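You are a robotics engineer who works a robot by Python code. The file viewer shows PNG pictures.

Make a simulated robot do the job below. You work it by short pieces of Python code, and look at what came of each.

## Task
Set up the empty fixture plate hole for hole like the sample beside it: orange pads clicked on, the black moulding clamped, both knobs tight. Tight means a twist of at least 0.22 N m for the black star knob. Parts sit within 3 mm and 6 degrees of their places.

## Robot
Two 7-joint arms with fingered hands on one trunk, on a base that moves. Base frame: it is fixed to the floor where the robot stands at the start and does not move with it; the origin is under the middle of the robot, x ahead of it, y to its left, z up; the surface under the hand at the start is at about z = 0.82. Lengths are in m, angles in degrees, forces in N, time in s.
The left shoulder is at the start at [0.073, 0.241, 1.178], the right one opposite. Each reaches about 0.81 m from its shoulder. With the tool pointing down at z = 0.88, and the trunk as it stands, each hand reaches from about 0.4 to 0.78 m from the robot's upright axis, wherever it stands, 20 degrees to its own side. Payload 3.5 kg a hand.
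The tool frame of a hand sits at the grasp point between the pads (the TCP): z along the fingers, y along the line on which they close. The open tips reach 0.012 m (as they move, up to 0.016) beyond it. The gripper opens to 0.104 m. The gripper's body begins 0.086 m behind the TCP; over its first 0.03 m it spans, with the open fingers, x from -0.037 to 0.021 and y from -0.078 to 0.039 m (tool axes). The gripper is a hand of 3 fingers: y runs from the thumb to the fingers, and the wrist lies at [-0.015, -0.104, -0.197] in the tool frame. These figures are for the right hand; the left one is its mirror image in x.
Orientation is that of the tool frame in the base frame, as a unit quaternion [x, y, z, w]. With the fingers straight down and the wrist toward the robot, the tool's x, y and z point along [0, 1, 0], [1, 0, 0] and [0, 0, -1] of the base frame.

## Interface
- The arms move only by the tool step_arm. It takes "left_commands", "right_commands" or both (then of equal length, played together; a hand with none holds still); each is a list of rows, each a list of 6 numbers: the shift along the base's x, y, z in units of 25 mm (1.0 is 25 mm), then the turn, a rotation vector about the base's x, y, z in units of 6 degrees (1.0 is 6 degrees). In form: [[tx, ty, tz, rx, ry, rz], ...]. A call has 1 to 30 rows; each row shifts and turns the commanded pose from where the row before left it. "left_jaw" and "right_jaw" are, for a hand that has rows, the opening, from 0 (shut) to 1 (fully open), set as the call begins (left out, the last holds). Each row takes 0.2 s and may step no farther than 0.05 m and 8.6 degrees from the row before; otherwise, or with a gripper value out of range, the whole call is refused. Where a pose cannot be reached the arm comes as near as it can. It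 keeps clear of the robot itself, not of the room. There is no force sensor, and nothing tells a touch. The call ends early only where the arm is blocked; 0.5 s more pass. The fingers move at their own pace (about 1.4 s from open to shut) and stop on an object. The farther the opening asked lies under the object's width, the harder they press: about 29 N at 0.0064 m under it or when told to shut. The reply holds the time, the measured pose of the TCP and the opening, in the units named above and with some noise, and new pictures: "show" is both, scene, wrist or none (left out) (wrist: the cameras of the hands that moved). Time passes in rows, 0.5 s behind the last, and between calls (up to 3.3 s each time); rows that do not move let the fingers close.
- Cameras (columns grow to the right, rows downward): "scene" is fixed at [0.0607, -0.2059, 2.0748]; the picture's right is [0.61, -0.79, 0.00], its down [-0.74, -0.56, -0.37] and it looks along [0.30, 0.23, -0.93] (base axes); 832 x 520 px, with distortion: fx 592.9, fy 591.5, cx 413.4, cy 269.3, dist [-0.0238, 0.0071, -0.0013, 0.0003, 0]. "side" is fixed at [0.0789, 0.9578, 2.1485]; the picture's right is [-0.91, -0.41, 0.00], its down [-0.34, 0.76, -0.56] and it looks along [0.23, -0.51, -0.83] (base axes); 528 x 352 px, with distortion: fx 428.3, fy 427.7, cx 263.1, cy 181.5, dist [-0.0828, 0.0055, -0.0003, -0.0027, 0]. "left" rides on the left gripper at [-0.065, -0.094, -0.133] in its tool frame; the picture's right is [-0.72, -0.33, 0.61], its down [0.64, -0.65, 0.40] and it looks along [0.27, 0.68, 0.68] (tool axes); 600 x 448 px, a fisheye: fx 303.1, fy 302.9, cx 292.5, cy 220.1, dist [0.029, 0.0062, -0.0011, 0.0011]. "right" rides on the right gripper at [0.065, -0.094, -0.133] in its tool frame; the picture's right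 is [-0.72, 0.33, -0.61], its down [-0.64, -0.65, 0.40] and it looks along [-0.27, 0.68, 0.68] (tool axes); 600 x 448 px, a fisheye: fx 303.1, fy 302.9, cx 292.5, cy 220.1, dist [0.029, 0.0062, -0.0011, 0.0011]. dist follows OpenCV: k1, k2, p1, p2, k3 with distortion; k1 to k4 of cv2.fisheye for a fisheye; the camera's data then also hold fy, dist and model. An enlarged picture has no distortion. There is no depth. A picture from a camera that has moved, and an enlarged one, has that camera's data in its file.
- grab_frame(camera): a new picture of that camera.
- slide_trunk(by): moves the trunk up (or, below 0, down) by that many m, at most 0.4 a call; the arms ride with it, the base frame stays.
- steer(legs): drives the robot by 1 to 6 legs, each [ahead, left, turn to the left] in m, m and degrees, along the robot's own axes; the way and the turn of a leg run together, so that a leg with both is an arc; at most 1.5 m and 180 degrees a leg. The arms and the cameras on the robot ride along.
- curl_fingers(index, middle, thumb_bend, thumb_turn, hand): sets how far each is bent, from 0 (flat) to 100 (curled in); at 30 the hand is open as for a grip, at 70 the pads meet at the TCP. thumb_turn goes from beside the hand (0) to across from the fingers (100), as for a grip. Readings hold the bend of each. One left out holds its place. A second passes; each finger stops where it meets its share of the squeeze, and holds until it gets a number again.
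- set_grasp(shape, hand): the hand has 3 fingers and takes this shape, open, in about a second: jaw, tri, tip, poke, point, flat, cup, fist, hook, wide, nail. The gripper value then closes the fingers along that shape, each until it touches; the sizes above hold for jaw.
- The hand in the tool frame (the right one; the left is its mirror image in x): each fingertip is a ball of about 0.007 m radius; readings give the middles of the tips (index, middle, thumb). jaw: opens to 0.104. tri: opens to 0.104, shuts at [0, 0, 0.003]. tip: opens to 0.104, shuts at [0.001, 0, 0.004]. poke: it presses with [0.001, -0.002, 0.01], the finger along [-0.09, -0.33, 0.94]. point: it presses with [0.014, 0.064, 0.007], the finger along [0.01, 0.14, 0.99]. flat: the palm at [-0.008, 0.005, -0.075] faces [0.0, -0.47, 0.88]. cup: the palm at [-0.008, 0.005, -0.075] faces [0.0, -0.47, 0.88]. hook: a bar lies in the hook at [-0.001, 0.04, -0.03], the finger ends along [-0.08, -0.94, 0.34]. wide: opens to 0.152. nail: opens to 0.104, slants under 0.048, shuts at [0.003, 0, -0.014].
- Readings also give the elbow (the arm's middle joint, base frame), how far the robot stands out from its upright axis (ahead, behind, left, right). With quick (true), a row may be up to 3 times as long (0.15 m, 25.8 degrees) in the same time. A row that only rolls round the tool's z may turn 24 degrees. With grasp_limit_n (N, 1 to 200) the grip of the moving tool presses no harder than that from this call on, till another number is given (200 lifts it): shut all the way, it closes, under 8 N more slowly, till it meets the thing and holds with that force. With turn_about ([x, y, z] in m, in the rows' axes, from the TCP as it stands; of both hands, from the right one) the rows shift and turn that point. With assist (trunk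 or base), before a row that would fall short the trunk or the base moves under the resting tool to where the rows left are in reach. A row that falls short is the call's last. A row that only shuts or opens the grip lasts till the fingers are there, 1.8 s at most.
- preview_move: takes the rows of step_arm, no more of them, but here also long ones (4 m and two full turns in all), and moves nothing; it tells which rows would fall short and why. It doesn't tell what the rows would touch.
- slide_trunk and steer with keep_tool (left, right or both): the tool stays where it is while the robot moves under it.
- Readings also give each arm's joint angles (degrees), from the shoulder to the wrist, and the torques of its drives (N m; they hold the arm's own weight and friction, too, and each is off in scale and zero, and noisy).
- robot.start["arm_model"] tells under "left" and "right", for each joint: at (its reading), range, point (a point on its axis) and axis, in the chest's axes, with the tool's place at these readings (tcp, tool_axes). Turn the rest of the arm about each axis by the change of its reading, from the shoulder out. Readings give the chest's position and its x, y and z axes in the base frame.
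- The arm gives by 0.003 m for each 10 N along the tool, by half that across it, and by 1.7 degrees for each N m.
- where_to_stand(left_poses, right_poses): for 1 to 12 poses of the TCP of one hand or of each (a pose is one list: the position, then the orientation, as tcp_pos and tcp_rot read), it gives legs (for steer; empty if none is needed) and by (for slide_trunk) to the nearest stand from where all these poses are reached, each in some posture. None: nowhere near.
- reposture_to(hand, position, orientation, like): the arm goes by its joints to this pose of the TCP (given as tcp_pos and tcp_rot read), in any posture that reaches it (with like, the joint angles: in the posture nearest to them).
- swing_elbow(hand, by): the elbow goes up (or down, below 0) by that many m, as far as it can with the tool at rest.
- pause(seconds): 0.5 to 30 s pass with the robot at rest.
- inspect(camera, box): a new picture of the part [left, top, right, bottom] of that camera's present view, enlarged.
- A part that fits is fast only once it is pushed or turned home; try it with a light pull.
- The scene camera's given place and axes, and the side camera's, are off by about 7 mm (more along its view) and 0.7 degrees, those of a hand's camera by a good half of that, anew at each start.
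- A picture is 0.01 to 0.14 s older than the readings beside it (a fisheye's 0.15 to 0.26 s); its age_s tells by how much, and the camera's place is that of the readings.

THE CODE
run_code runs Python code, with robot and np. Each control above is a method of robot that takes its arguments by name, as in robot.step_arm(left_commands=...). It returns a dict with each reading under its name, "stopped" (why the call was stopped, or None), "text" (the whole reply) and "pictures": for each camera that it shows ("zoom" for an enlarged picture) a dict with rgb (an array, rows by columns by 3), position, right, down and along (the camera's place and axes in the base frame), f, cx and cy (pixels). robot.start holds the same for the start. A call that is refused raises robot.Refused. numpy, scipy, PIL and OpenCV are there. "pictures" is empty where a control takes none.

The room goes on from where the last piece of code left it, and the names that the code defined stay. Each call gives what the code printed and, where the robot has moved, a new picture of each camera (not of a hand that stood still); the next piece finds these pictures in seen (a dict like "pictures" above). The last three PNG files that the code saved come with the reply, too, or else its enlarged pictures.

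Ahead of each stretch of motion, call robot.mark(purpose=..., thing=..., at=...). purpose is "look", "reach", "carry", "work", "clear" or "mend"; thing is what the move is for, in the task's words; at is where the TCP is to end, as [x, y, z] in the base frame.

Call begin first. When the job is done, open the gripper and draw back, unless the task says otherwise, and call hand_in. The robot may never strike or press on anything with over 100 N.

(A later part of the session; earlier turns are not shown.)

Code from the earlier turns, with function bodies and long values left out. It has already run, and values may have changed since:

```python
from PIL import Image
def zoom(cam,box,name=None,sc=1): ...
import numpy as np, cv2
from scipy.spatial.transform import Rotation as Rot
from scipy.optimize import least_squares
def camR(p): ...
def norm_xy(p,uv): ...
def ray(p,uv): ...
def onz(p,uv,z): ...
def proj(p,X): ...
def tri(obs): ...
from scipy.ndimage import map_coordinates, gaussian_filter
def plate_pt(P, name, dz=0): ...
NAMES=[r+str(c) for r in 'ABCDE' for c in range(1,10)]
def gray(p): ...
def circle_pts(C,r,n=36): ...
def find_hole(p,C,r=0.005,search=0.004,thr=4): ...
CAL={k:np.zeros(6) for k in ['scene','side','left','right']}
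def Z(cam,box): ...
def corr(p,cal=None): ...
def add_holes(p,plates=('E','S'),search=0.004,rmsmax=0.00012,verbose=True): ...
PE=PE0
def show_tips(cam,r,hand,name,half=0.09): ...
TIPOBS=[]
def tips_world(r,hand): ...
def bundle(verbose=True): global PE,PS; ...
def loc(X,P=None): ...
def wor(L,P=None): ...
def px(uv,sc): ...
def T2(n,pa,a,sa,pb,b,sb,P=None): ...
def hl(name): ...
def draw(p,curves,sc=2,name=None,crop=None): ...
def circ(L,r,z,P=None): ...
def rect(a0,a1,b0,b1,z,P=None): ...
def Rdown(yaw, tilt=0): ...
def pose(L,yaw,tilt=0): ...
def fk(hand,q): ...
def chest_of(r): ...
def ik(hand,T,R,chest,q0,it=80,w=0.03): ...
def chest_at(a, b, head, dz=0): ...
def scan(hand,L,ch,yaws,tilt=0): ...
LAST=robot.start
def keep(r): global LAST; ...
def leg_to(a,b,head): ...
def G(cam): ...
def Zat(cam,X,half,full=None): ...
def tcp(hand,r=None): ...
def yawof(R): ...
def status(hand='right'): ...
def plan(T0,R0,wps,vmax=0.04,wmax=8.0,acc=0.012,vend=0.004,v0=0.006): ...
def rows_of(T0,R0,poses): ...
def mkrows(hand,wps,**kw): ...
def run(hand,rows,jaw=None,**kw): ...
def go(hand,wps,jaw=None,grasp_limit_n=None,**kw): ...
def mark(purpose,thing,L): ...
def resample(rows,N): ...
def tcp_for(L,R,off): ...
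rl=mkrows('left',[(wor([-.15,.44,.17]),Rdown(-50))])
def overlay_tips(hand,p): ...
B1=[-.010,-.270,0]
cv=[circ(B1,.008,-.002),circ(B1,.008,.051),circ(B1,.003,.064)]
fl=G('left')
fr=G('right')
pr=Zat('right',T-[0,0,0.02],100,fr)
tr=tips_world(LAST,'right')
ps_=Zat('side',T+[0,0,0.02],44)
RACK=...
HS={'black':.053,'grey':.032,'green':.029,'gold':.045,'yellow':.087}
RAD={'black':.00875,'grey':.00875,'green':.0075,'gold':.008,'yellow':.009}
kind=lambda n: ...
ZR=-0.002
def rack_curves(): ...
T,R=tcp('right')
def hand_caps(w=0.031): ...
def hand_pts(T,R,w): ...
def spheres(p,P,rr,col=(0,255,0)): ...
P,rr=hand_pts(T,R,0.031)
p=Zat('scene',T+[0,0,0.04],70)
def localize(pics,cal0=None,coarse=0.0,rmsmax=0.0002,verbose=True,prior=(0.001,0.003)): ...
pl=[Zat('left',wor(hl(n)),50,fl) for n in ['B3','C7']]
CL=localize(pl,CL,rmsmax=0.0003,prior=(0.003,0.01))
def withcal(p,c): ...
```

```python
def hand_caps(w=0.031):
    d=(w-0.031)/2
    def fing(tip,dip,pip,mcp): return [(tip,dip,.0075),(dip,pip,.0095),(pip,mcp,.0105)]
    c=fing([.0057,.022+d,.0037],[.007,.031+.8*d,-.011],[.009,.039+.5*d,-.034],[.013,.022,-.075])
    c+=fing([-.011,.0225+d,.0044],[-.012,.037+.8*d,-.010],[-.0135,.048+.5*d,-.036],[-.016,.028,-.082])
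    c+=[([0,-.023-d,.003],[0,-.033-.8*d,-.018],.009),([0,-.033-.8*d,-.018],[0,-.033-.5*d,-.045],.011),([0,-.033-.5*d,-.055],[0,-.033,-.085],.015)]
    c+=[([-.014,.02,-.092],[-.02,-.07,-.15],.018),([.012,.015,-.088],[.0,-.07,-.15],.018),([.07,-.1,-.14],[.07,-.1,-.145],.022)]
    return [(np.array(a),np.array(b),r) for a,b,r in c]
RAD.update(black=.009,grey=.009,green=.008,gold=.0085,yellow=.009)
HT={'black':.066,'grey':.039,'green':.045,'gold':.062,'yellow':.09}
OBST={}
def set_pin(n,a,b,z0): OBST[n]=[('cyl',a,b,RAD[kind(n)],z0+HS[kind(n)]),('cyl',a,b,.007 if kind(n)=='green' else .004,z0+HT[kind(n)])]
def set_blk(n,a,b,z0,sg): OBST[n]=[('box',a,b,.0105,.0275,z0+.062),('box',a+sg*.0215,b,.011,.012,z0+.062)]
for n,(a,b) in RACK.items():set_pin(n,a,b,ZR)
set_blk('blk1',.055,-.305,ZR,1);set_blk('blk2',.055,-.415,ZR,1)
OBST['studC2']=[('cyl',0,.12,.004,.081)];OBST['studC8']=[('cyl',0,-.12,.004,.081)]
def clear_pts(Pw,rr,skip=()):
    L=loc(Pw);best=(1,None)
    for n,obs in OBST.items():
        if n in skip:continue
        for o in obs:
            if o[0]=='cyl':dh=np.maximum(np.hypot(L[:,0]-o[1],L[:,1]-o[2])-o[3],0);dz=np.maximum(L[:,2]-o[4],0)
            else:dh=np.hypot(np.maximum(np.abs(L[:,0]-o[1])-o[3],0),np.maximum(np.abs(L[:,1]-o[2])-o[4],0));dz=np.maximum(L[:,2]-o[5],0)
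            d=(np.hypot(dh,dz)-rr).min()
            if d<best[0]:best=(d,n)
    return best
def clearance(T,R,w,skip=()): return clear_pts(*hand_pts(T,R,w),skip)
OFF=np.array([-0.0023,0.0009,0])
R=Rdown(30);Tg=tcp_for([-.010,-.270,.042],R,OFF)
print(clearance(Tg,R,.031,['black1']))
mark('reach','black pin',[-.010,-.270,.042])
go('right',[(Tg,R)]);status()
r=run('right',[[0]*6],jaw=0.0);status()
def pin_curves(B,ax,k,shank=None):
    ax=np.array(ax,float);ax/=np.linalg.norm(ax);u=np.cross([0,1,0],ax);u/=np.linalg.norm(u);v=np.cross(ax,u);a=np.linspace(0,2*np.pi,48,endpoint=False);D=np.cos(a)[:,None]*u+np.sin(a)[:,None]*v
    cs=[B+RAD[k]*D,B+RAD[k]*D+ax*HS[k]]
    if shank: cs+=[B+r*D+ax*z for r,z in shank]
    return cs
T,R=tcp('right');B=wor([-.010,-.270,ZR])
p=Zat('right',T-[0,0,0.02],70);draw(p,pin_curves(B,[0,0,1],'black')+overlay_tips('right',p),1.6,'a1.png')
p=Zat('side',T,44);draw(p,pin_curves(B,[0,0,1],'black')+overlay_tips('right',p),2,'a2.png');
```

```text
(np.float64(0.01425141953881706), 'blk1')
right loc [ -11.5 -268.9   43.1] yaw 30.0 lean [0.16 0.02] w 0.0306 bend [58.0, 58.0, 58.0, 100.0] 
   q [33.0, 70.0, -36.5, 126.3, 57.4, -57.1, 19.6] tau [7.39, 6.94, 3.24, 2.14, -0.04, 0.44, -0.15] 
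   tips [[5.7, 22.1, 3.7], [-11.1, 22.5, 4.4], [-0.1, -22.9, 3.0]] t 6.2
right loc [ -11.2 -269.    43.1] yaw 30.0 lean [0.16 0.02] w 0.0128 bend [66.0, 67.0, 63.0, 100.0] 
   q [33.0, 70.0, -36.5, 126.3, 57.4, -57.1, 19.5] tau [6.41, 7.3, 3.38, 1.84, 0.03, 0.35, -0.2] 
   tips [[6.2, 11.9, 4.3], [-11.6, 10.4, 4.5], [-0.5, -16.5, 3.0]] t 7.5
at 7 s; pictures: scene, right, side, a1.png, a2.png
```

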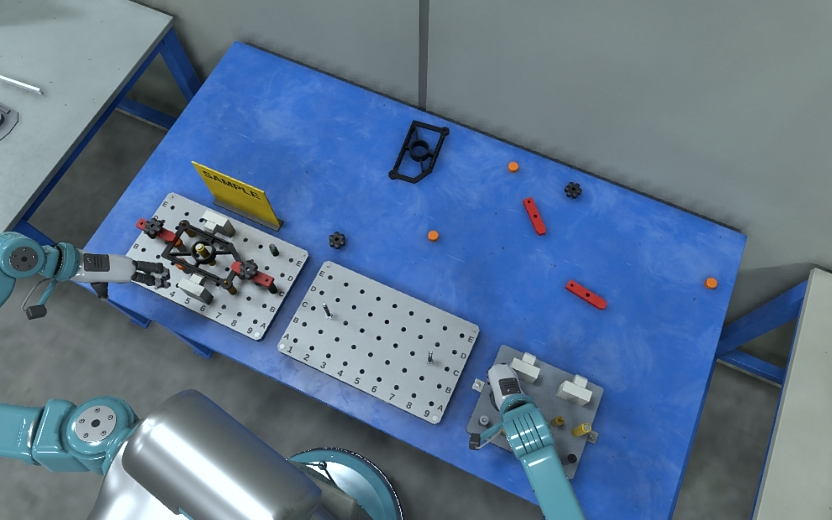

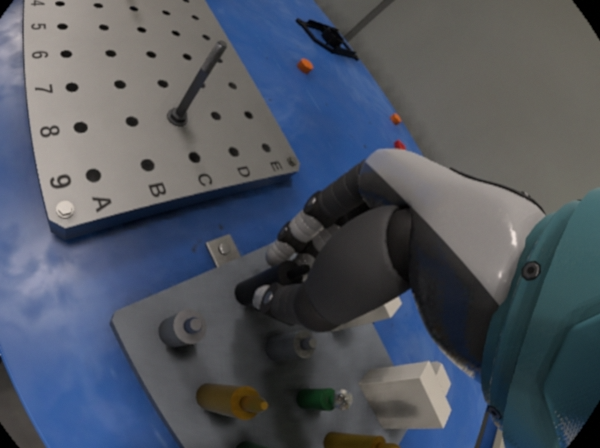

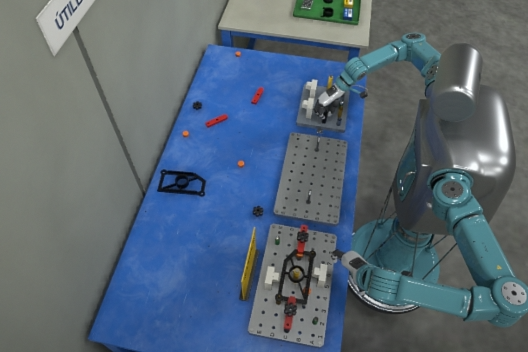

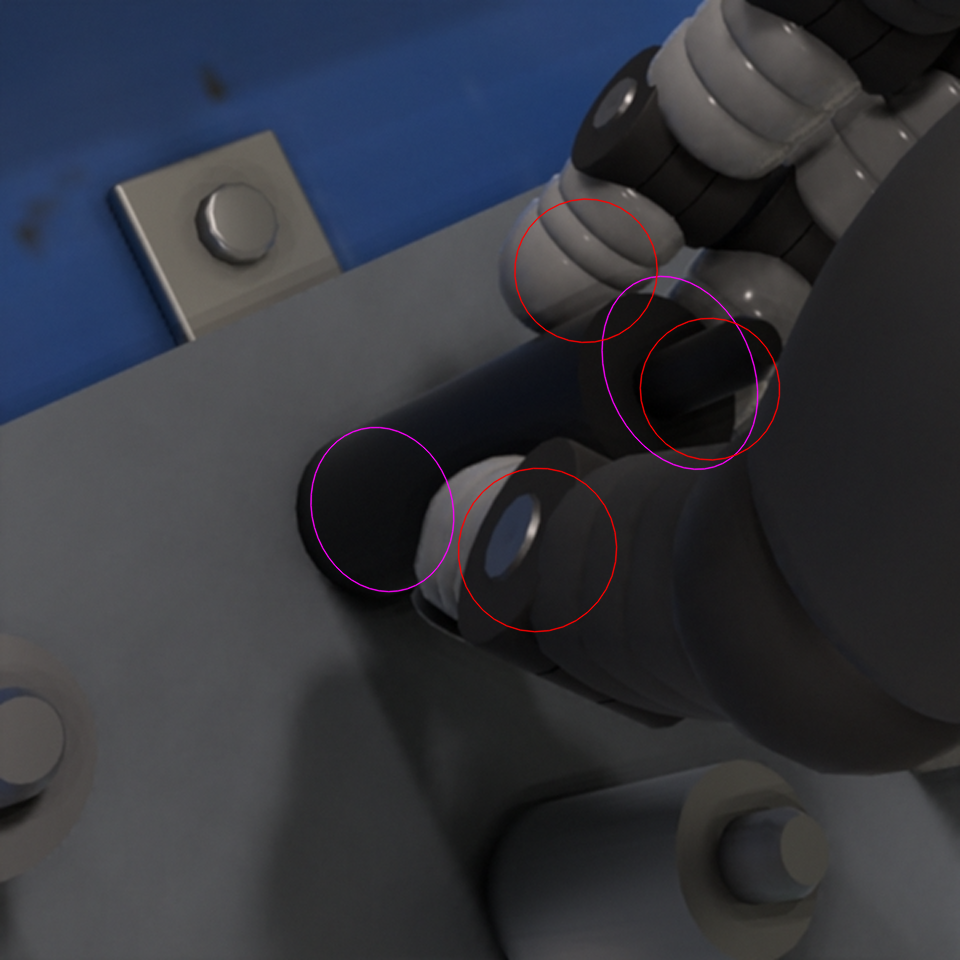

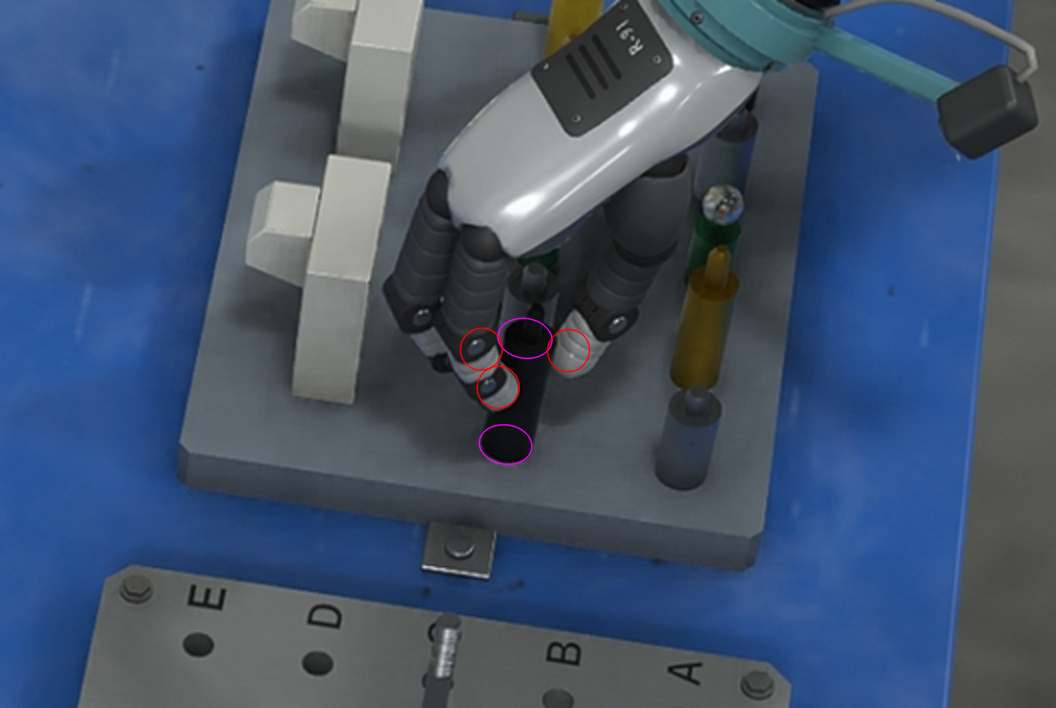

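```python
T,R=tcp('right')
del OBST['black1']
R2=Rdown(15);T2_=tcp_for(hl('C9')+[0,0,.072],R2,[-0.0023,-0.001,0])
print(clearance(T2_,R2,.031),clearance(T2_-[0,0,.028],R2,.031))
mark('carry','black pin',hl('C9')+[0,0,.072])
go('right',[(T+[0,0,.022],R,0.0,0.008),(T+[0,0,.042],R,0.018,0.02),(T2_+[0,0,.012],R2,0.011),(T2_,R2)],v0=0.004);status()
T,R=tcp('right');B=T+R.apply([-0.0023,-0.001,.045])
SH=[(.005,-.015)]
fr=G('right')
CR=localize([Zat('right',wor(hl(n)),60,fr) for n in ['B8','D7','B5']])
pr=withcal(Zat('right',B+[0,0,0.01],55,fr),CR);draw(pr,pin_curves(B,[0,0,1],'black',SH)+[(circ(hl('C9'),.0052,0),(0,255,0))],1.6,'a1.png')
pl_=withcal(Zat('left',B+[0,0,.02],25),CL);draw(pl_,pin_curves(B,[0,0,1],'black',SH)+[(circ(hl('C9'),.0052,0),(0,255,0))],1.6,'a2.png')
pd=Zat('side',B,44);draw(pd,pin_curves(B,[0,0,1],'black',SH),2,'a3.png');
```

```text
(np.float64(0.02164484014422696), 'studC8') (np.float64(0.02164484014422696), 'studC8')
right loc [  -0.9 -156.6   71.4] yaw 14.9 lean [-0.17  0.16] w 0.0085 bend [71.0, 65.0, 65.0, 100.0] 
   q [47.1, 43.4, -46.3, 131.5, 35.3, -89.9, 47.4] tau [8.95, 2.84, 2.87, 2.91, -0.57, 0.5, -0.18] 
   tips [[3.9, 5.1, 1.6], [-10.0, 12.4, 3.8], [-1.1, -12.4, 1.9]] t 9.8
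right holes 19 rms mm 0.026 dcal [ 1.41 -0.3  -0.44] [-0.08  0.02 -0.04]
at 10 s; pictures: scene, right, side, a1.png, a2.png, a3.png
```

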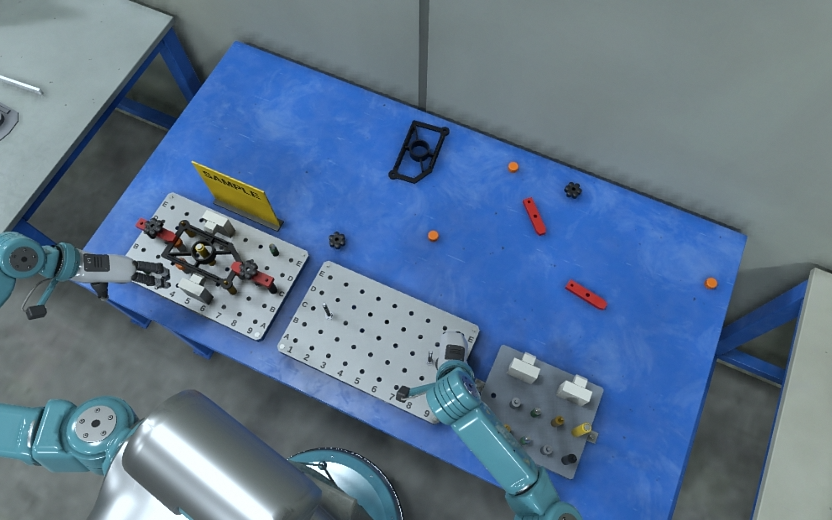

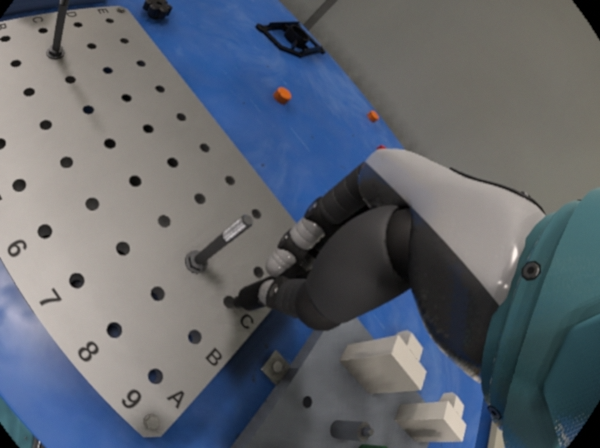

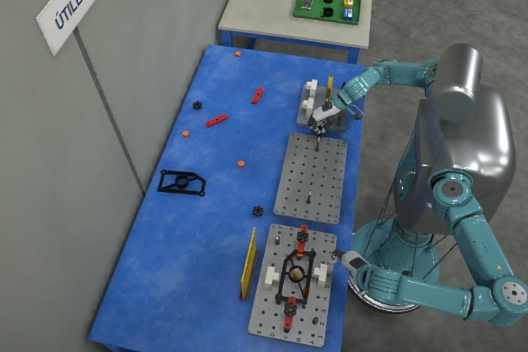

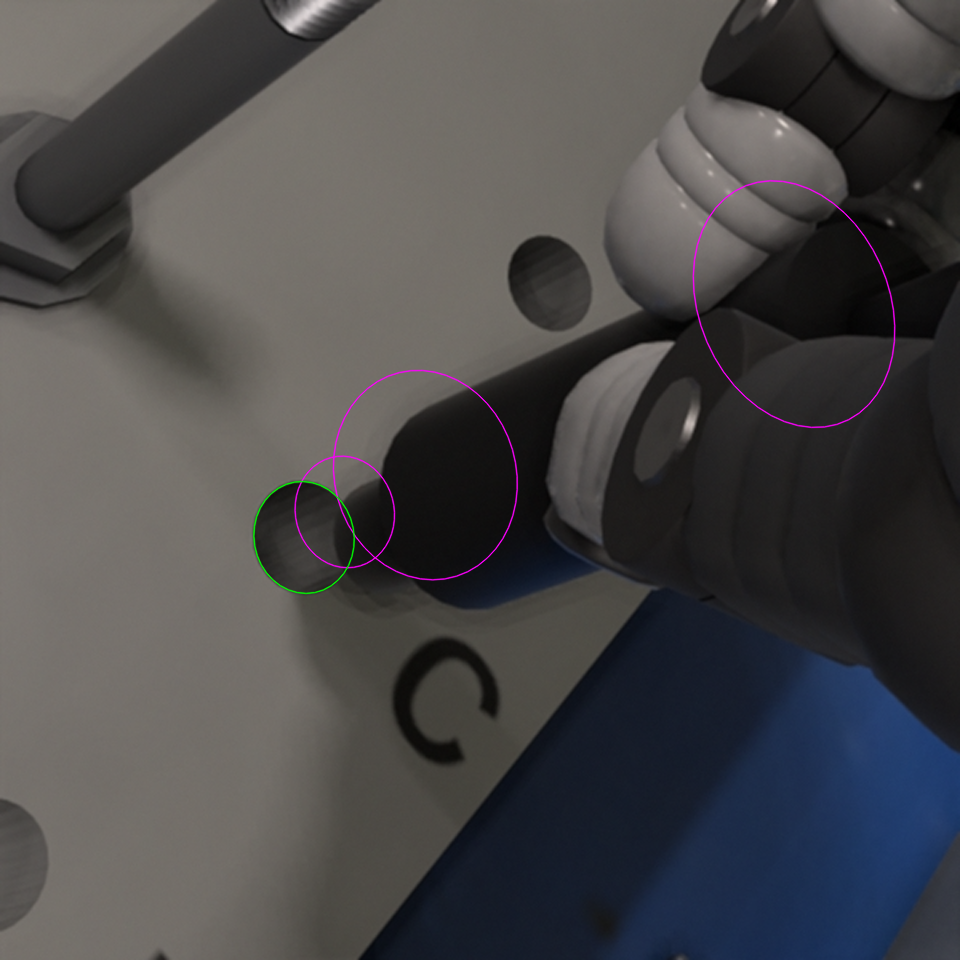

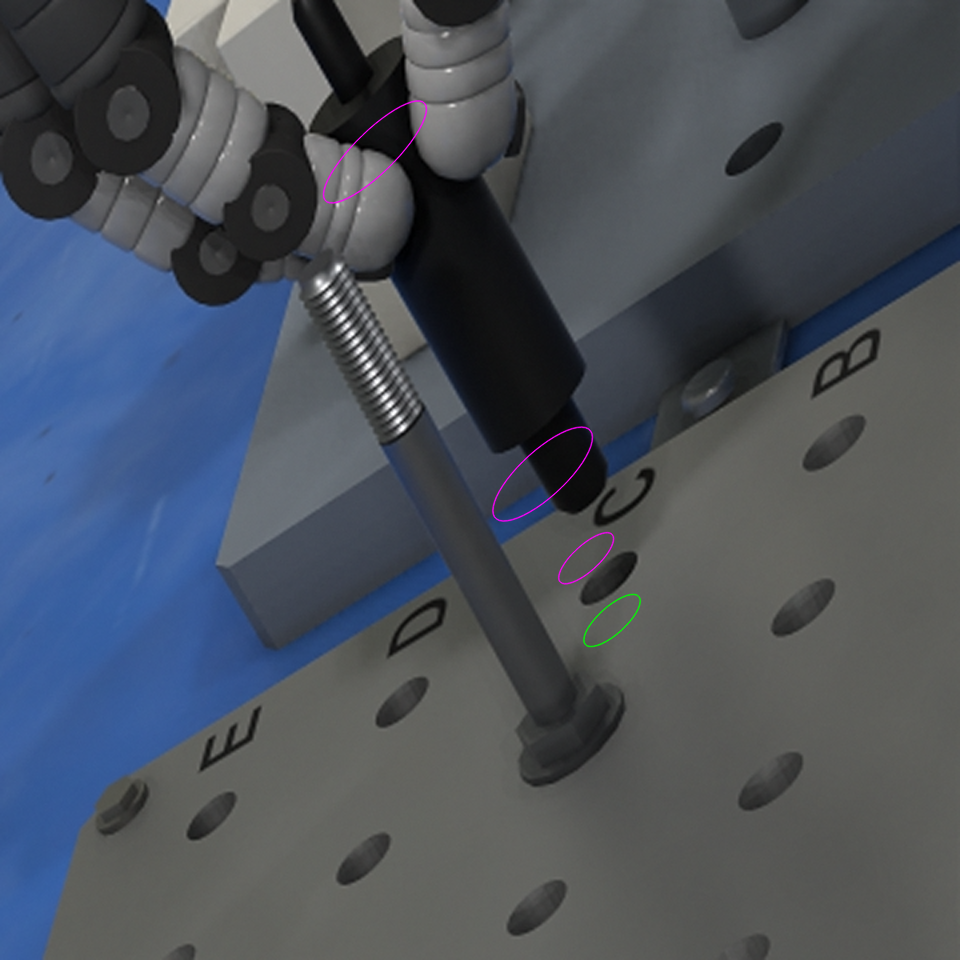

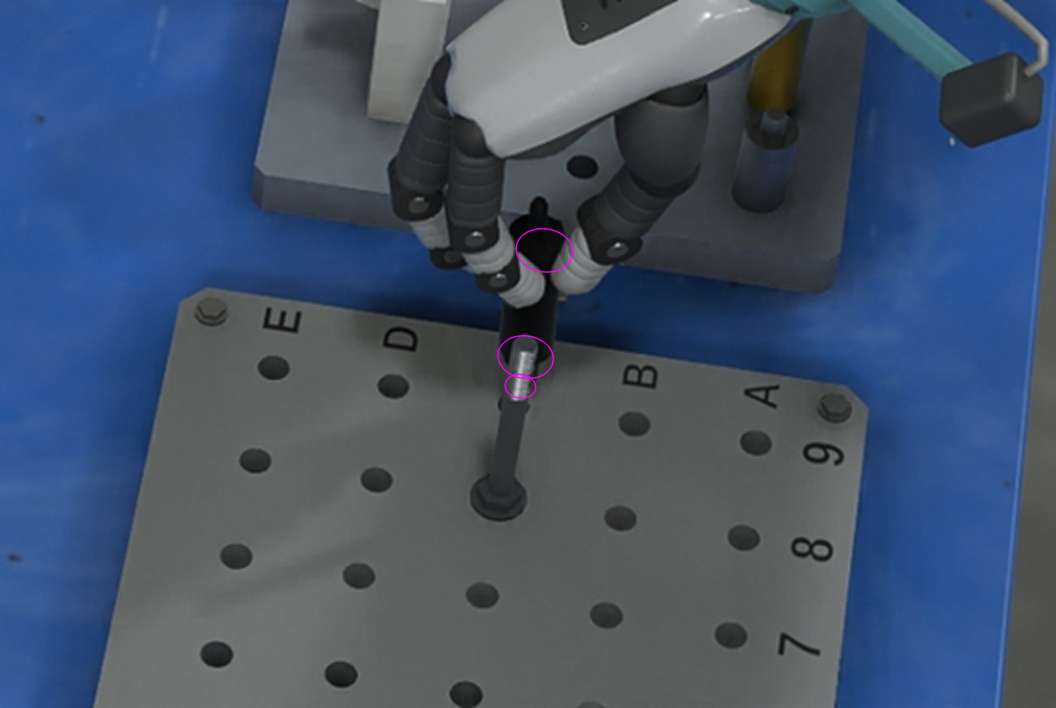

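```python
def ringv(r,z,n=40,c=(0,0)):
    t=np.linspace(0,2*np.pi,n,endpoint=False);return np.c_[c[0]+r*np.cos(t),c[1]+r*np.sin(t),np.full(n,z)]
def rev(prof,c=(0,0),n=40): return np.concatenate([ringv(r,z,n,c) for r,z in prof])
def boxv(x0,x1,y0,y1,z0,z1): return np.array([[x,y,z] for x in(x0,x1) for y in(y0,y1) for z in(z0,z1)],float)
def pproj(p,X):
    if '_R' not in p:p['_R']=camR(p)
    c=(X-p['position'])@p['_R'];return c[...,:2]/c[...,2:]*p['f']+[p['cx'],p['cy']]
def occluded(p,X,occ,margin):
    if occ is None:return np.zeros(len(X),bool)
    P,rr=occ;d=X-p['position'];L=np.linalg.norm(d,axis=1);d=d/L[:,None];v=P-p['position']
    t=d@v.T;dist=np.sqrt(np.maximum((v**2).sum(1)[None]-t**2,0))
    return ((dist<rr[None]+margin)&(t<L[:,None]+0.004)&(t>0.03)).any(1)
def sil(p,pieces,B,R,occ=None,margin=0.001,step=4):
    hs=[]
    for V in pieces:
        uv=pproj(p,B+R.apply(V)).astype(np.float32);i=cv2.convexHull(uv,returnPoints=False)[:,0];hs.append((uv[i],V[i]))
    Xs=[];Ns=[];H,W=p['rgb'].shape[:2]
    for k,(u,V) in enumerate(hs):
        c=u.mean(0);e=np.roll(u,-1,0)-u;l=np.linalg.norm(e,axis=1);s=np.r_[0,np.cumsum(l)];V2=np.roll(V,-1,0)
        for ss in np.arange(step/2,s[-1],step):
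            j=np.searchsorted(s,ss,side='right')-1;t=(ss-s[j])/l[j];pt=u[j]+e[j]*t
            if not(6<pt[0]<W-7 and 6<pt[1]<H-7):continue
            if any(cv2.pointPolygonTest(h[0],(float(pt[0]),float(pt[1])),True)>-1.5 for m,h in enumerate(hs) if m!=k):continue
            n=np.array([e[j,1],-e[j,0]])/l[j];n=n if n@(pt-c)>0 else -n
            Xs.append(V[j]+(V2[j]-V[j])*t);Ns.append(n)
    if not Xs:return np.zeros((0,3)),np.zeros((0,2))
    Xs=np.array(Xs);Ns=np.array(Ns);m=~occluded(p,B+R.apply(Xs),occ,margin)
    return Xs[m],Ns[m]
def logim(p,sig):
    key='_l%.1f'%sig
    if key not in p:p[key]=cv2.GaussianBlur(np.sqrt(p['rgb'].astype(np.float32)+4),(0,0),sig)
    return p[key]
def samp(im,uv):
    sh=uv.shape[:-1];u=uv.reshape(-1,2).astype(np.float32);n=len(u);m=(-n)%1000;u=np.r_[u,np.zeros((m,2),np.float32)].reshape(-1,1000,2)
    return cv2.remap(im,u[...,0],u[...,1],cv2.INTER_LINEAR,borderMode=cv2.BORDER_REPLICATE).reshape(-1,3)[:n].reshape(sh+(3,))
def fit_obj(pics,pieces,B,R,occ=None,sig=(.004,.004,.002,.08,.08,1e-4),coarse=True,pivot=(0,0,0),verbose=True,steps=None):
    """B,R initial pose (world). sig: prior sd of shift (world) and turn (object axes, about pivot)"""
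    sig=np.array(sig);B0=np.array(B,float);R0=R;pivot=np.array(pivot,float);x=np.zeros(6)
    def pose_(x):
        Rn=R0*Rot.from_rotvec(x[3:]);return B0+R0.apply(pivot)+x[:3]-Rn.apply(pivot),Rn
    ppm=[p['f']/np.linalg.norm(B0-p['position'])/1000 for p in pics]
    steps=steps or [max(3,k*0.7) for k in ppm]
    if coarse:
        rng=np.random.default_rng(0);sd=sig.copy()
        S=[sil(p,pieces,B0,R0,occ,0.002,st*2) for p,st in zip(pics,steps)]
        for it,bl in enumerate([1.2,1.0,0.8,0.6,0.5,0.4]):
            xs=x+rng.normal(size=(2500 if it==0 else 800,6))*sd;xs[0]=x
            Rn=(R0*Rot.from_rotvec(xs[:,3:])).as_matrix();Bn=B0+R0.apply(pivot)+xs[:,:3]-Rn@pivot
            sc=np.zeros(len(xs))
            for p,(X,N),k in zip(pics,S,ppm):
                if len(X)<5:continue
                uv=pproj(p,Bn[:,None]+np.einsum('nij,mj->nmi',Rn,X));im=logim(p,max(0.7,bl*k*0.6));d=N*max(1,bl*k)
                g=np.linalg.norm(samp(im,uv+d)-samp(im,uv-d),axis=2);sc+=np.tanh(g/3).mean(1)
            sc-=0.004*((xs/sig)**2).sum(1)
            top=np.argsort(-sc)[:12];x=xs[top[0]];sd=np.maximum(xs[top].std(0),sd*0.35)
    for it,srch in enumerate([1.5,1.0,0.7,0.5,0.5]):
        Bc,Rc=pose_(x);D=[]
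        for p,k,st in zip(pics,ppm,steps):
            X,N=sil(p,pieces,Bc,Rc,occ,0.001,st)
            if len(X)<3:D.append(None);continue
            uv=pproj(p,Bc+Rc.apply(X));w=max(2.5,srch*k);s=np.linspace(-w,w,25);im=logim(p,0.7)
            q=uv[:,None]+N[:,None]*s[None,:,None];dd=max(0.7,0.12*k)
            g=np.linalg.norm(samp(im,q+N[:,None]*dd)**2-samp(im,q-N[:,None]*dd)**2,axis=2)
            gw=g*(1-0.4*(s/w)**2);j=gw.argmax(1);ar=np.arange(len(X));pk=g[ar,j]
            ww=np.clip(g-0.6*pk[:,None],0,None)*(np.abs(s[None]-s[j][:,None])<max(2,0.3*k));off=(ww*s).sum(1)/np.maximum(ww.sum(1),1e-6)
            ok=(j>0)&(j<24)&(pk>5)
            D.append((X[ok],N[ok],(uv+N*off[:,None])[ok],k,ok.mean()))
        def f(x):
            Bc,Rc=pose_(x);r=[]
            for p,d in zip(pics,D):
                if d is not None and len(d[0]): r.append(((pproj(p,Bc+Rc.apply(d[0]))-d[2])*d[1]).sum(1)/max(0.5,0.12*d[3]))
            return np.concatenate(r+[x/sig])
        o=least_squares(f,x,x_scale=sig,loss='cauchy',f_scale=2.0 if it<2 else 1.0);x=o.x
    Bc,Rc=pose_(x);info=[]
    for p,d in zip(pics,D):
        if d is None or not len(d[0]):info.append(None);continue
        r=((pproj(p,Bc+Rc.apply(d[0]))-d[2])*d[1]).sum(1)/d[3];info.append((len(r),round(float(d[4]*(np.abs(r)<0.25).mean()),2),round(float(np.median(r)),2)))
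    if verbose:print('fit',info)
    return Bc,Rc,info
def drawfit(p,pieces,B,R,sc=1.6,name=None,occ=None,extra=[]):
    im=draw(p,extra,sc);X,N=sil(p,pieces,B,R,occ,step=5)
    if len(X):
        for u in (pproj(p,B+R.apply(X))+0.5)*sc-0.5:cv2.circle(im,tuple(np.int32(u*16)),20,(255,0,255),-1,cv2.LINE_AA,4)
    if name:Image.fromarray(im).save(name)
    return im
SHK=[(.005,0),(.005,-.011),(.0028,-.015)]
def pin_model(k):
    m=[rev([(RAD[k],0),(RAD[k],HS[k])]),rev(SHK)]
    return m
def lean(R):
    z=R.apply([0,0,1]);c,s=np.cos(PE[3]),np.sin(PE[3]);return np.degrees([c*z[0]+s*z[1],-s*z[0]+c*z[1]])
def cam_left():
    global CL
    fl=G('left');pl=[Zat('left',wor(hl(n)),50,fl) for n in ['B3','C7']]
    c=localize(pl,CAL['left'],coarse=0.016,rmsmax=0.0003,prior=(0.003,0.01),verbose=False);CL=localize(pl,c,rmsmax=0.0003,prior=(0.003,0.01));return fl
fl=cam_left()
pl_=withcal(Zat('left',B+[0,0,.02],25,fl),CL);pd=withcal(pd,CAL['side'])
occ=hand_pts(T,R,0.014)
Bf,Rf,info=fit_obj([pr,pl_],pin_model('black'),B,Rot.identity(),occ,pivot=(0,0,.04))
print((loc(Bf)*1000).round(2),lean(Rf),'in tool',(R.inv().apply(Bf+Rf.apply([0,0,.04])-T)*1000).round(1))
drawfit(pr,pin_model('black'),Bf,Rf,1.6,'a1.png',occ);drawfit(pl_,pin_model('black'),Bf,Rf,1.6,'a2.png',occ);drawfit(pd,pin_model('black'),Bf,Rf,2,'a3.png',occ);
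```

```text
left holes 59 rms mm 0.096 dcal [-1.92 -1.04  0.78] [-0.25  0.11  0.04]
fit [(99, 0.58, 0.04), (172, 0.49, 0.13)]
[  -1.47 -162.85   26.8 ] [ 4.3706 -3.1438] in tool [-8.8  0.2  4.8]
at 10 s; pictures: a1.png, a2.png, a3.png
```

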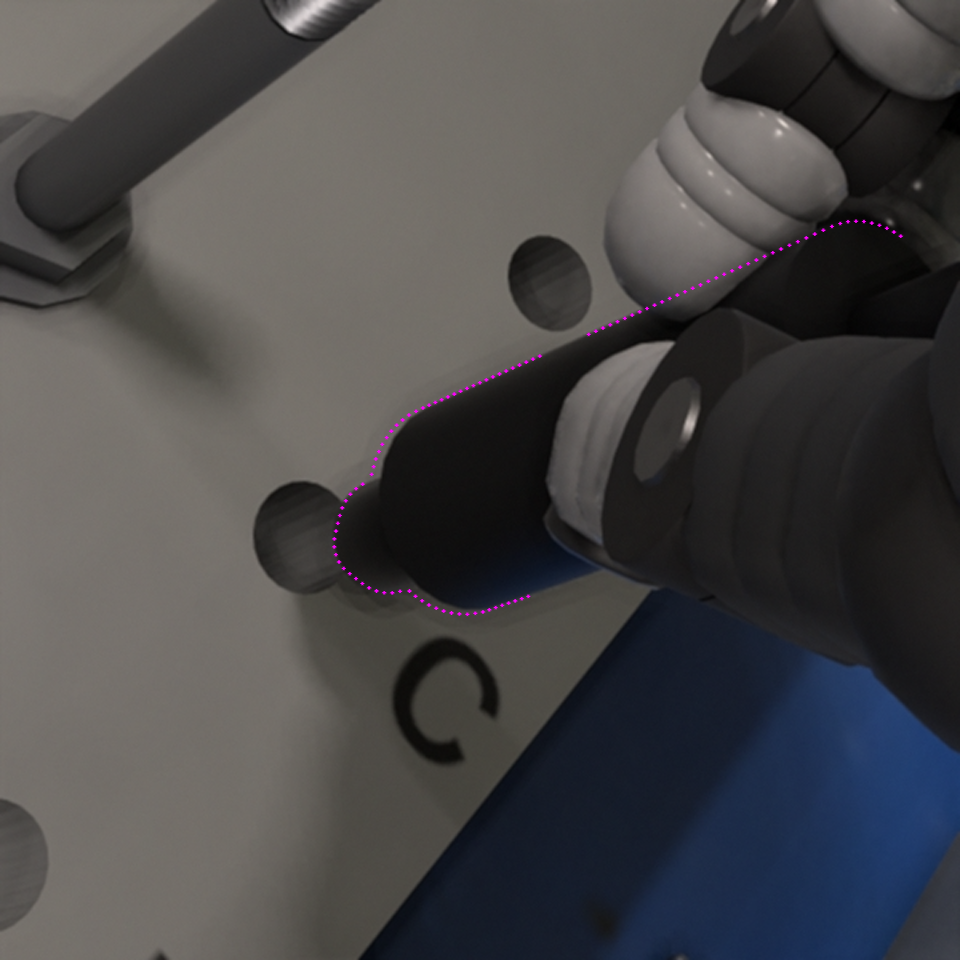

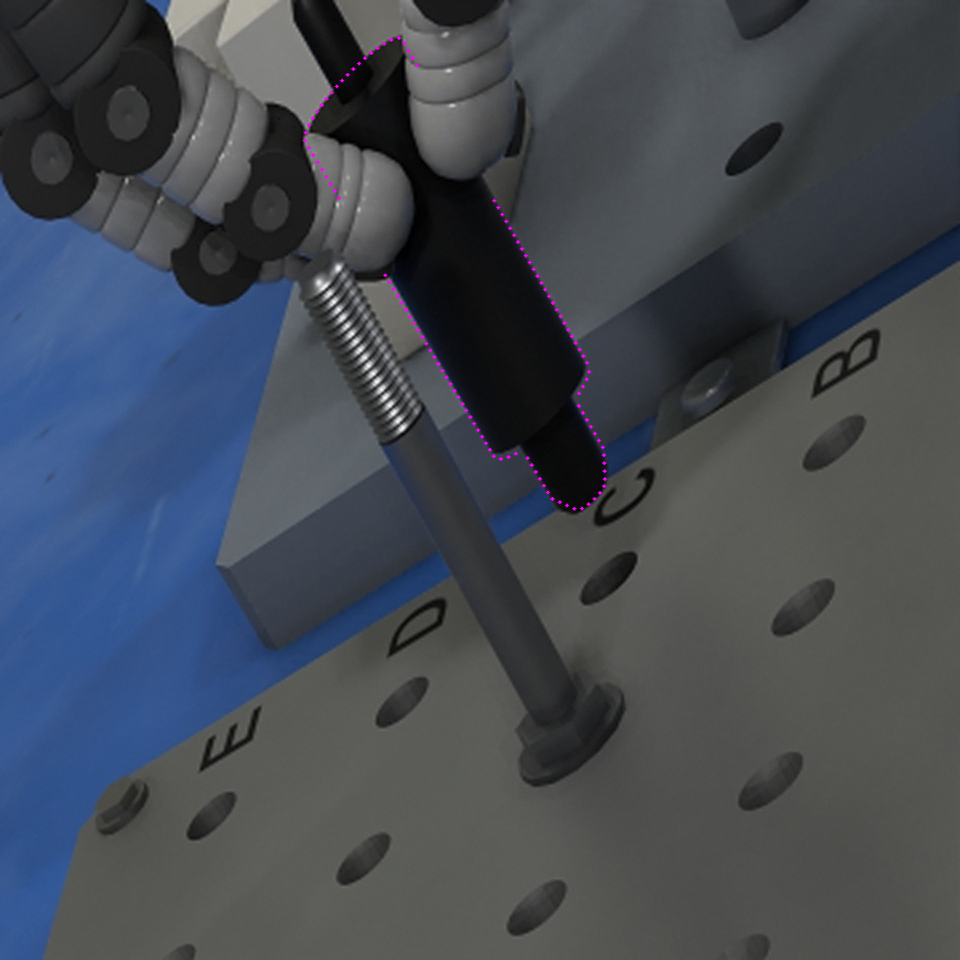

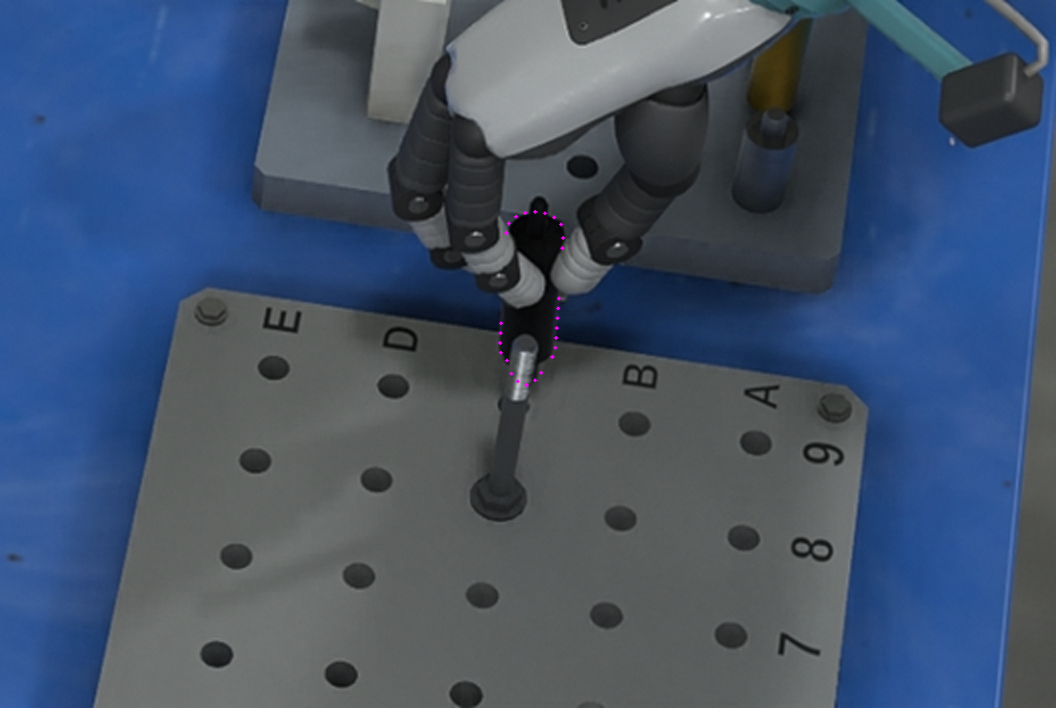

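```python
print([ (np.array(G('left')['position']),G('left')['along']) for i in range(2)])
def edge_pts(pics,pieces,B,R,occ,srch=0.9):
    out=[]
    for p in pics:
        k=p['f']/np.linalg.norm(B-p['position'])/1000;X,N=sil(p,pieces,B,R,occ,0.001,3)
        uv=pproj(p,B+R.apply(X));w=max(2.5,srch*k);s=np.linspace(-w,w,41);im=logim(p,0.7)
        q=uv[:,None]+N[:,None]*s[None,:,None];dd=max(0.7,0.12*k)
        g=np.linalg.norm(samp(im,q+N[:,None]*dd)**2-samp(im,q-N[:,None]*dd)**2,axis=2);j=g.argmax(1);pk=g.max(1)
        ww=np.clip(g-0.6*pk[:,None],0,None)*(np.abs(s[None]-s[j][:,None])<max(2,0.3*k));off=(ww*s).sum(1)/np.maximum(ww.sum(1),1e-6)
        ok=(j>0)&(j<40)&(pk>8);out.append((X[ok],N[ok],(uv+N*off[:,None])[ok],k))
    return out
dims=np.array([.0087,.0048,.011,.0025,.0165])
def mdl(d): return [rev([(d[0],0),(d[0],.053)]),rev([(d[1],0),(d[1],-d[2]),(d[3],-d[4])])]
Bq,Rq=Bf,Rf
for it in range(4):
    E=edge_pts([pr,pl_],mdl(dims),Bq,Rq,occ);d0=dims.copy()
    def warp(X,d):
        r=np.hypot(X[:,0],X[:,1]);z=X[:,2];body=r>0.007
        zn=np.where(body,z,np.interp(-z,[0,d0[2],d0[4]],[0,-d[2],-d[4]]));rn=np.where(body,r*d[0]/d0[0],r*np.interp(-z,[0,d0[2],d0[4]],[d[1]/d0[1],d[1]/d0[1],d[3]/d0[3]]))
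        return np.c_[X[:,:2]*(rn/r)[:,None],zn]
    def f(x):
        Rn=Rq*Rot.from_rotvec([x[3],x[4],0]);return np.concatenate([((pproj(p,Bq+x[:3]+Rn.apply(warp(e[0],x[5:])))-e[2])*e[1]).sum(1)/e[3]/0.08 for p,e in zip([pr,pl_],E)]+[(x[5:]-d0)/0.001])
    o=least_squares(f,np.r_[np.zeros(5),dims],x_scale=0.001,loss='cauchy');dims=o.x[5:];Bq=Bq+o.x[:3];Rq=Rq*Rot.from_rotvec([o.x[3],o.x[4],0])
    print(dims*1000,(loc(Bq)*1000).round(2),lean(Rq),np.median(np.abs(o.fun))*0.08)
drawfit(pr,mdl(dims),Bq,Rq,1.6,'a1.png',occ);drawfit(pl_,mdl(dims),Bq,Rq,1.6,'a2.png',occ);
```

```text
[(array([-0.0865,  0.4591,  1.1414]), array([ 0.705 , -0.2028, -0.6796])), (array([-0.0865,  0.4591,  1.1414]), array([ 0.705 , -0.2028, -0.6796]))]
[ 8.8698  4.8189 12.8572  3.0604 15.2579] [  -1.32 -162.9    26.93] [ 3.3375 -2.4468] 0.0652846210803625
[ 8.8731  4.8064 12.7648  3.512  15.2226] [  -1.29 -162.91   26.95] [ 3.2317 -2.4075] 0.05419572571916527
[ 8.8746  4.8049 13.0047  3.2875 15.3238] [  -1.28 -162.92   26.94] [ 3.2149 -2.3827] 0.06456606839301403
[ 8.8741  4.8057 12.7615  3.4549 15.2383] [  -1.29 -162.9    26.94] [ 3.2405 -2.4387] 0.05841868259789629
at 10 s; pictures: a1.png, a2.png
```

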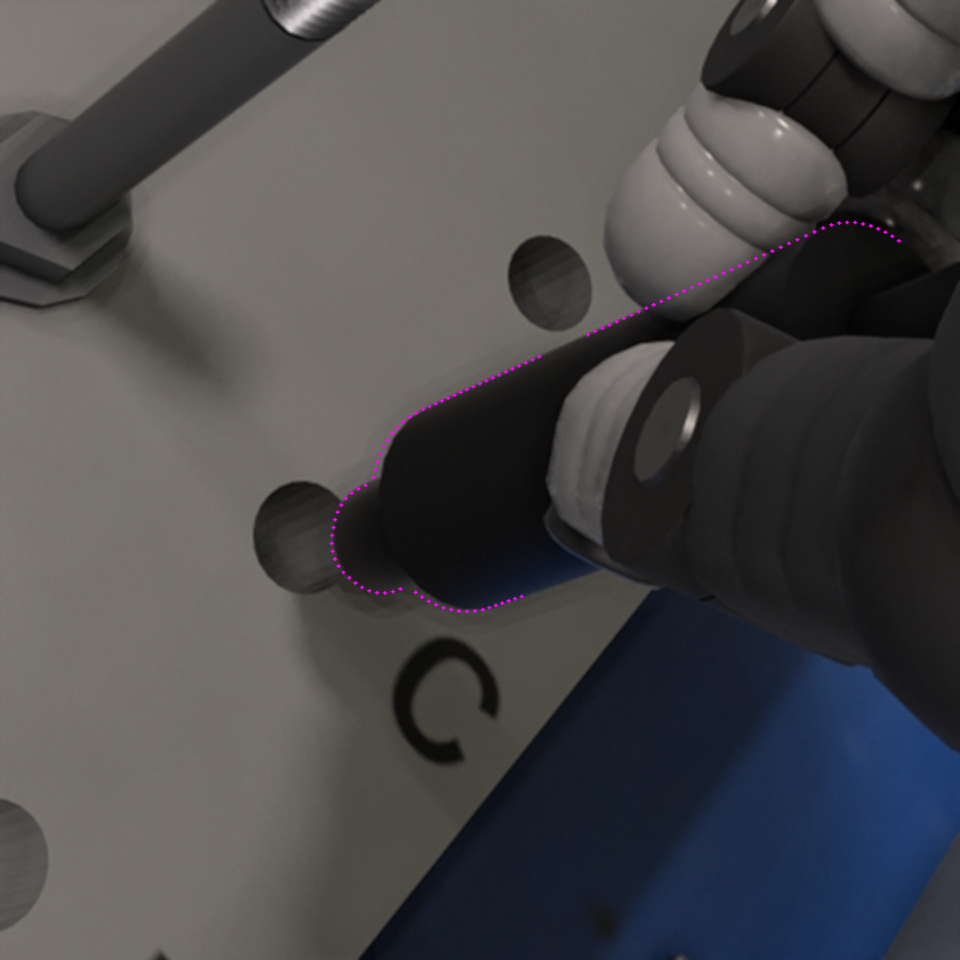

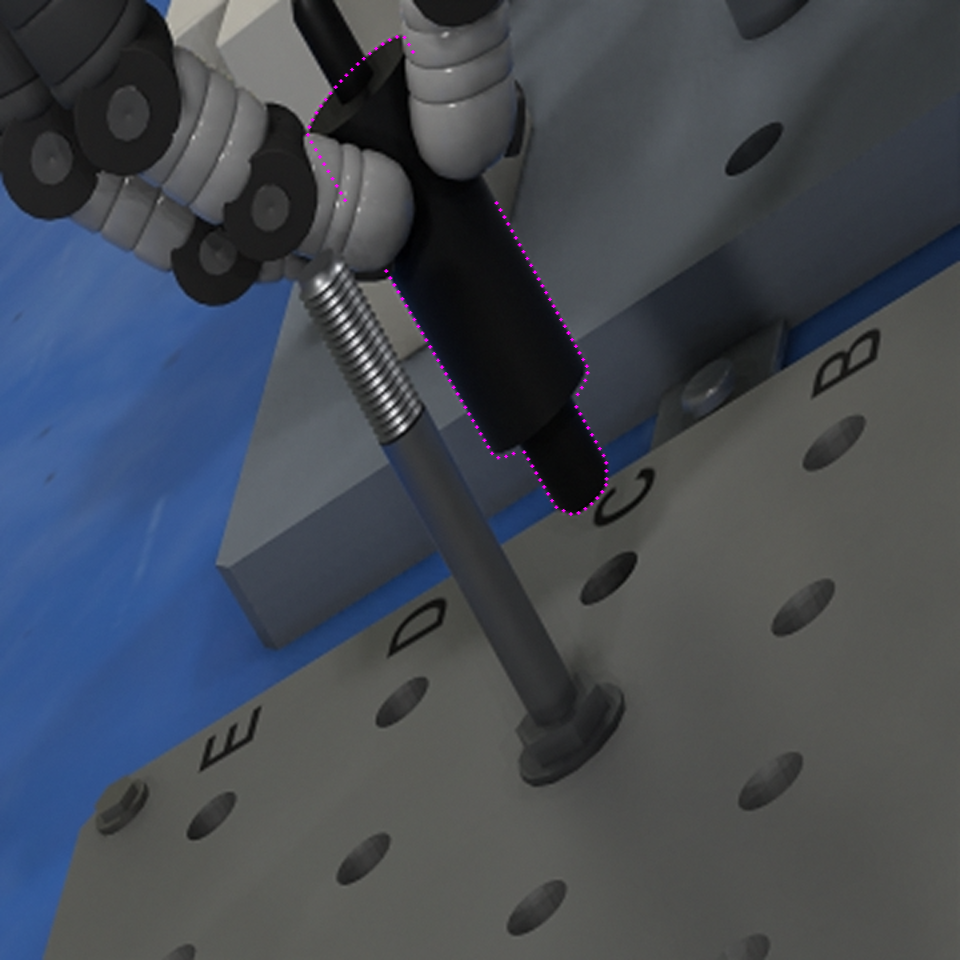

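```python
SHK=[(.0048,0),(.0048,-.0128),(.0032,-.016)]
RAD['black']=.0089
def look(B,holes,half_r=55,half_l=25,side=True,zc=0.012):
    fr=G('right');c=localize([Zat('right',wor(hl(n)),60,fr) for n in holes],coarse=0.008,prior=(0.002,0.005))
    pr=withcal(Zat('right',B+[0,0,zc],half_r,fr),c)
    fl=cam_left();pl=withcal(Zat('left',B+[0,0,zc+.008],half_l,fl),CL)
    ps=[pr,pl]
    if side:ps.append(withcal(Zat('side',B,44),CAL['side']))
    return ps
def sheet(ims,name='a1.png',h=700):
    Image.fromarray(np.hstack([cv2.resize(i,(int(i.shape[1]*h/i.shape[0]),h),interpolation=cv2.INTER_AREA) for i in ims])).save(name)
ps=look(Bq,['B8','D7','B5'])
Bf,Rf,info=fit_obj(ps[:2],pin_model('black'),Bq,Rq,occ,pivot=(0,0,.04),coarse=False)
print((loc(Bf)*1000).round(2),lean(Rf))
sheet([drawfit(p,pin_model('black'),Bf,Rf,1.3,None,occ,[(circ(hl('C9'),.0052,0),(0,255,0))]) for p in ps[:2]])
```

```text
right holes 19 rms mm 0.025 dcal [ 1.43 -0.32 -0.44] [-0.08  0.01 -0.04]
left holes 59 rms mm 0.095 dcal [-1.9  -1.04  0.77] [-0.25  0.11  0.04]
fit [(104, 0.75, -0.01), (167, 0.69, 0.02)]
[  -1.24 -162.98   27.61] [ 3.2938 -2.603 ]
at 10 s; pictures: a1.png
```

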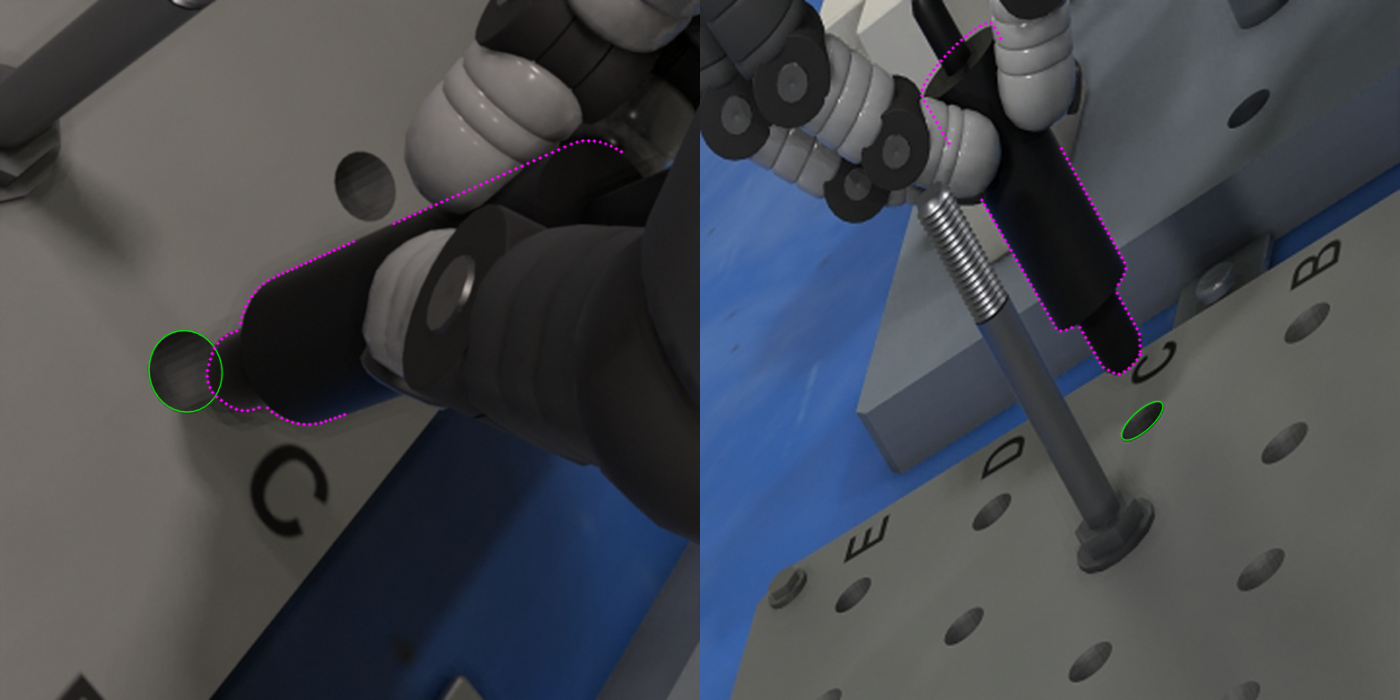

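```python
def upright(Rf):
    z=Rf.apply([0,0,1]);ax=np.cross(z,[0,0,1]);n=np.linalg.norm(ax)
    return Rot.from_rotvec(ax/max(n,1e-12)*np.arcsin(n))
def hand_for(Bf,Rc,Bt,hand='right'):
    T,R=tcp(hand);return Bt+Rc.apply(T-Bf),Rc*R
Rc=upright(Rf);H=wor(hl('C9'))
Ta,Ra=hand_for(Bf,Rc,H+[0,0,.019]);Tb,Rb=hand_for(Bf,Rc,H+[0,0,.009])
print(clearance(Tb,Rb,.031))
mark('carry','black pin',loc(Tb))
go('right',[(Ta,Ra,0.001,0.005),(Tb,Rb,0,0.003)],v0=0.003,vend=0.002);status()
T,R=tcp('right');occ=hand_pts(T,R,0.014);B=H+[0,0,.009]
ps=look(B,['B8','D7','B5'])
Bf,Rf,info=fit_obj(ps[:2],pin_model('black')[:1],B,Rot.identity(),occ,pivot=(0,0,.04))
print((loc(Bf)*1000).round(2),lean(Rf))
sheet([drawfit(p,pin_model('black'),Bf,Rf,1.3,None,occ,[(circ(hl('C9'),.0052,0),(0,255,0))]) for p in ps[:2]])
```

```text
(np.float64(0.0157746156886398), 'studC8')
right loc [  -0.3 -152.9   52.2] yaw 14.9 lean [ 2.97 -2.69] w 0.0002 bend [70.0, 71.0, 70.0, 100.0] 
   q [45.1, 42.2, -50.4, 131.9, 26.8, -89.4, 47.9] tau [8.63, 1.87, 2.82, 2.7, -0.56, 0.34, -0.18] 
   tips [[5.6, 4.9, 4.2], [-10.1, 1.7, 3.6], [-1.2, 0.6, 1.8]] t 11.8
right holes 16 rms mm 0.036 dcal [1.74 0.48 0.67] [ 0.07 -0.   -0.11]
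left holes 59 rms mm 0.099 dcal [-2.   -0.8   0.89] [-0.23  0.1   0.02]
fit [(28, 0.15, -0.03), (81, 0.37, 0.0)]
[   1.99 -157.34    6.39] [0.1554 0.4825]
at 12 s; pictures: scene, right, side, a1.png
```

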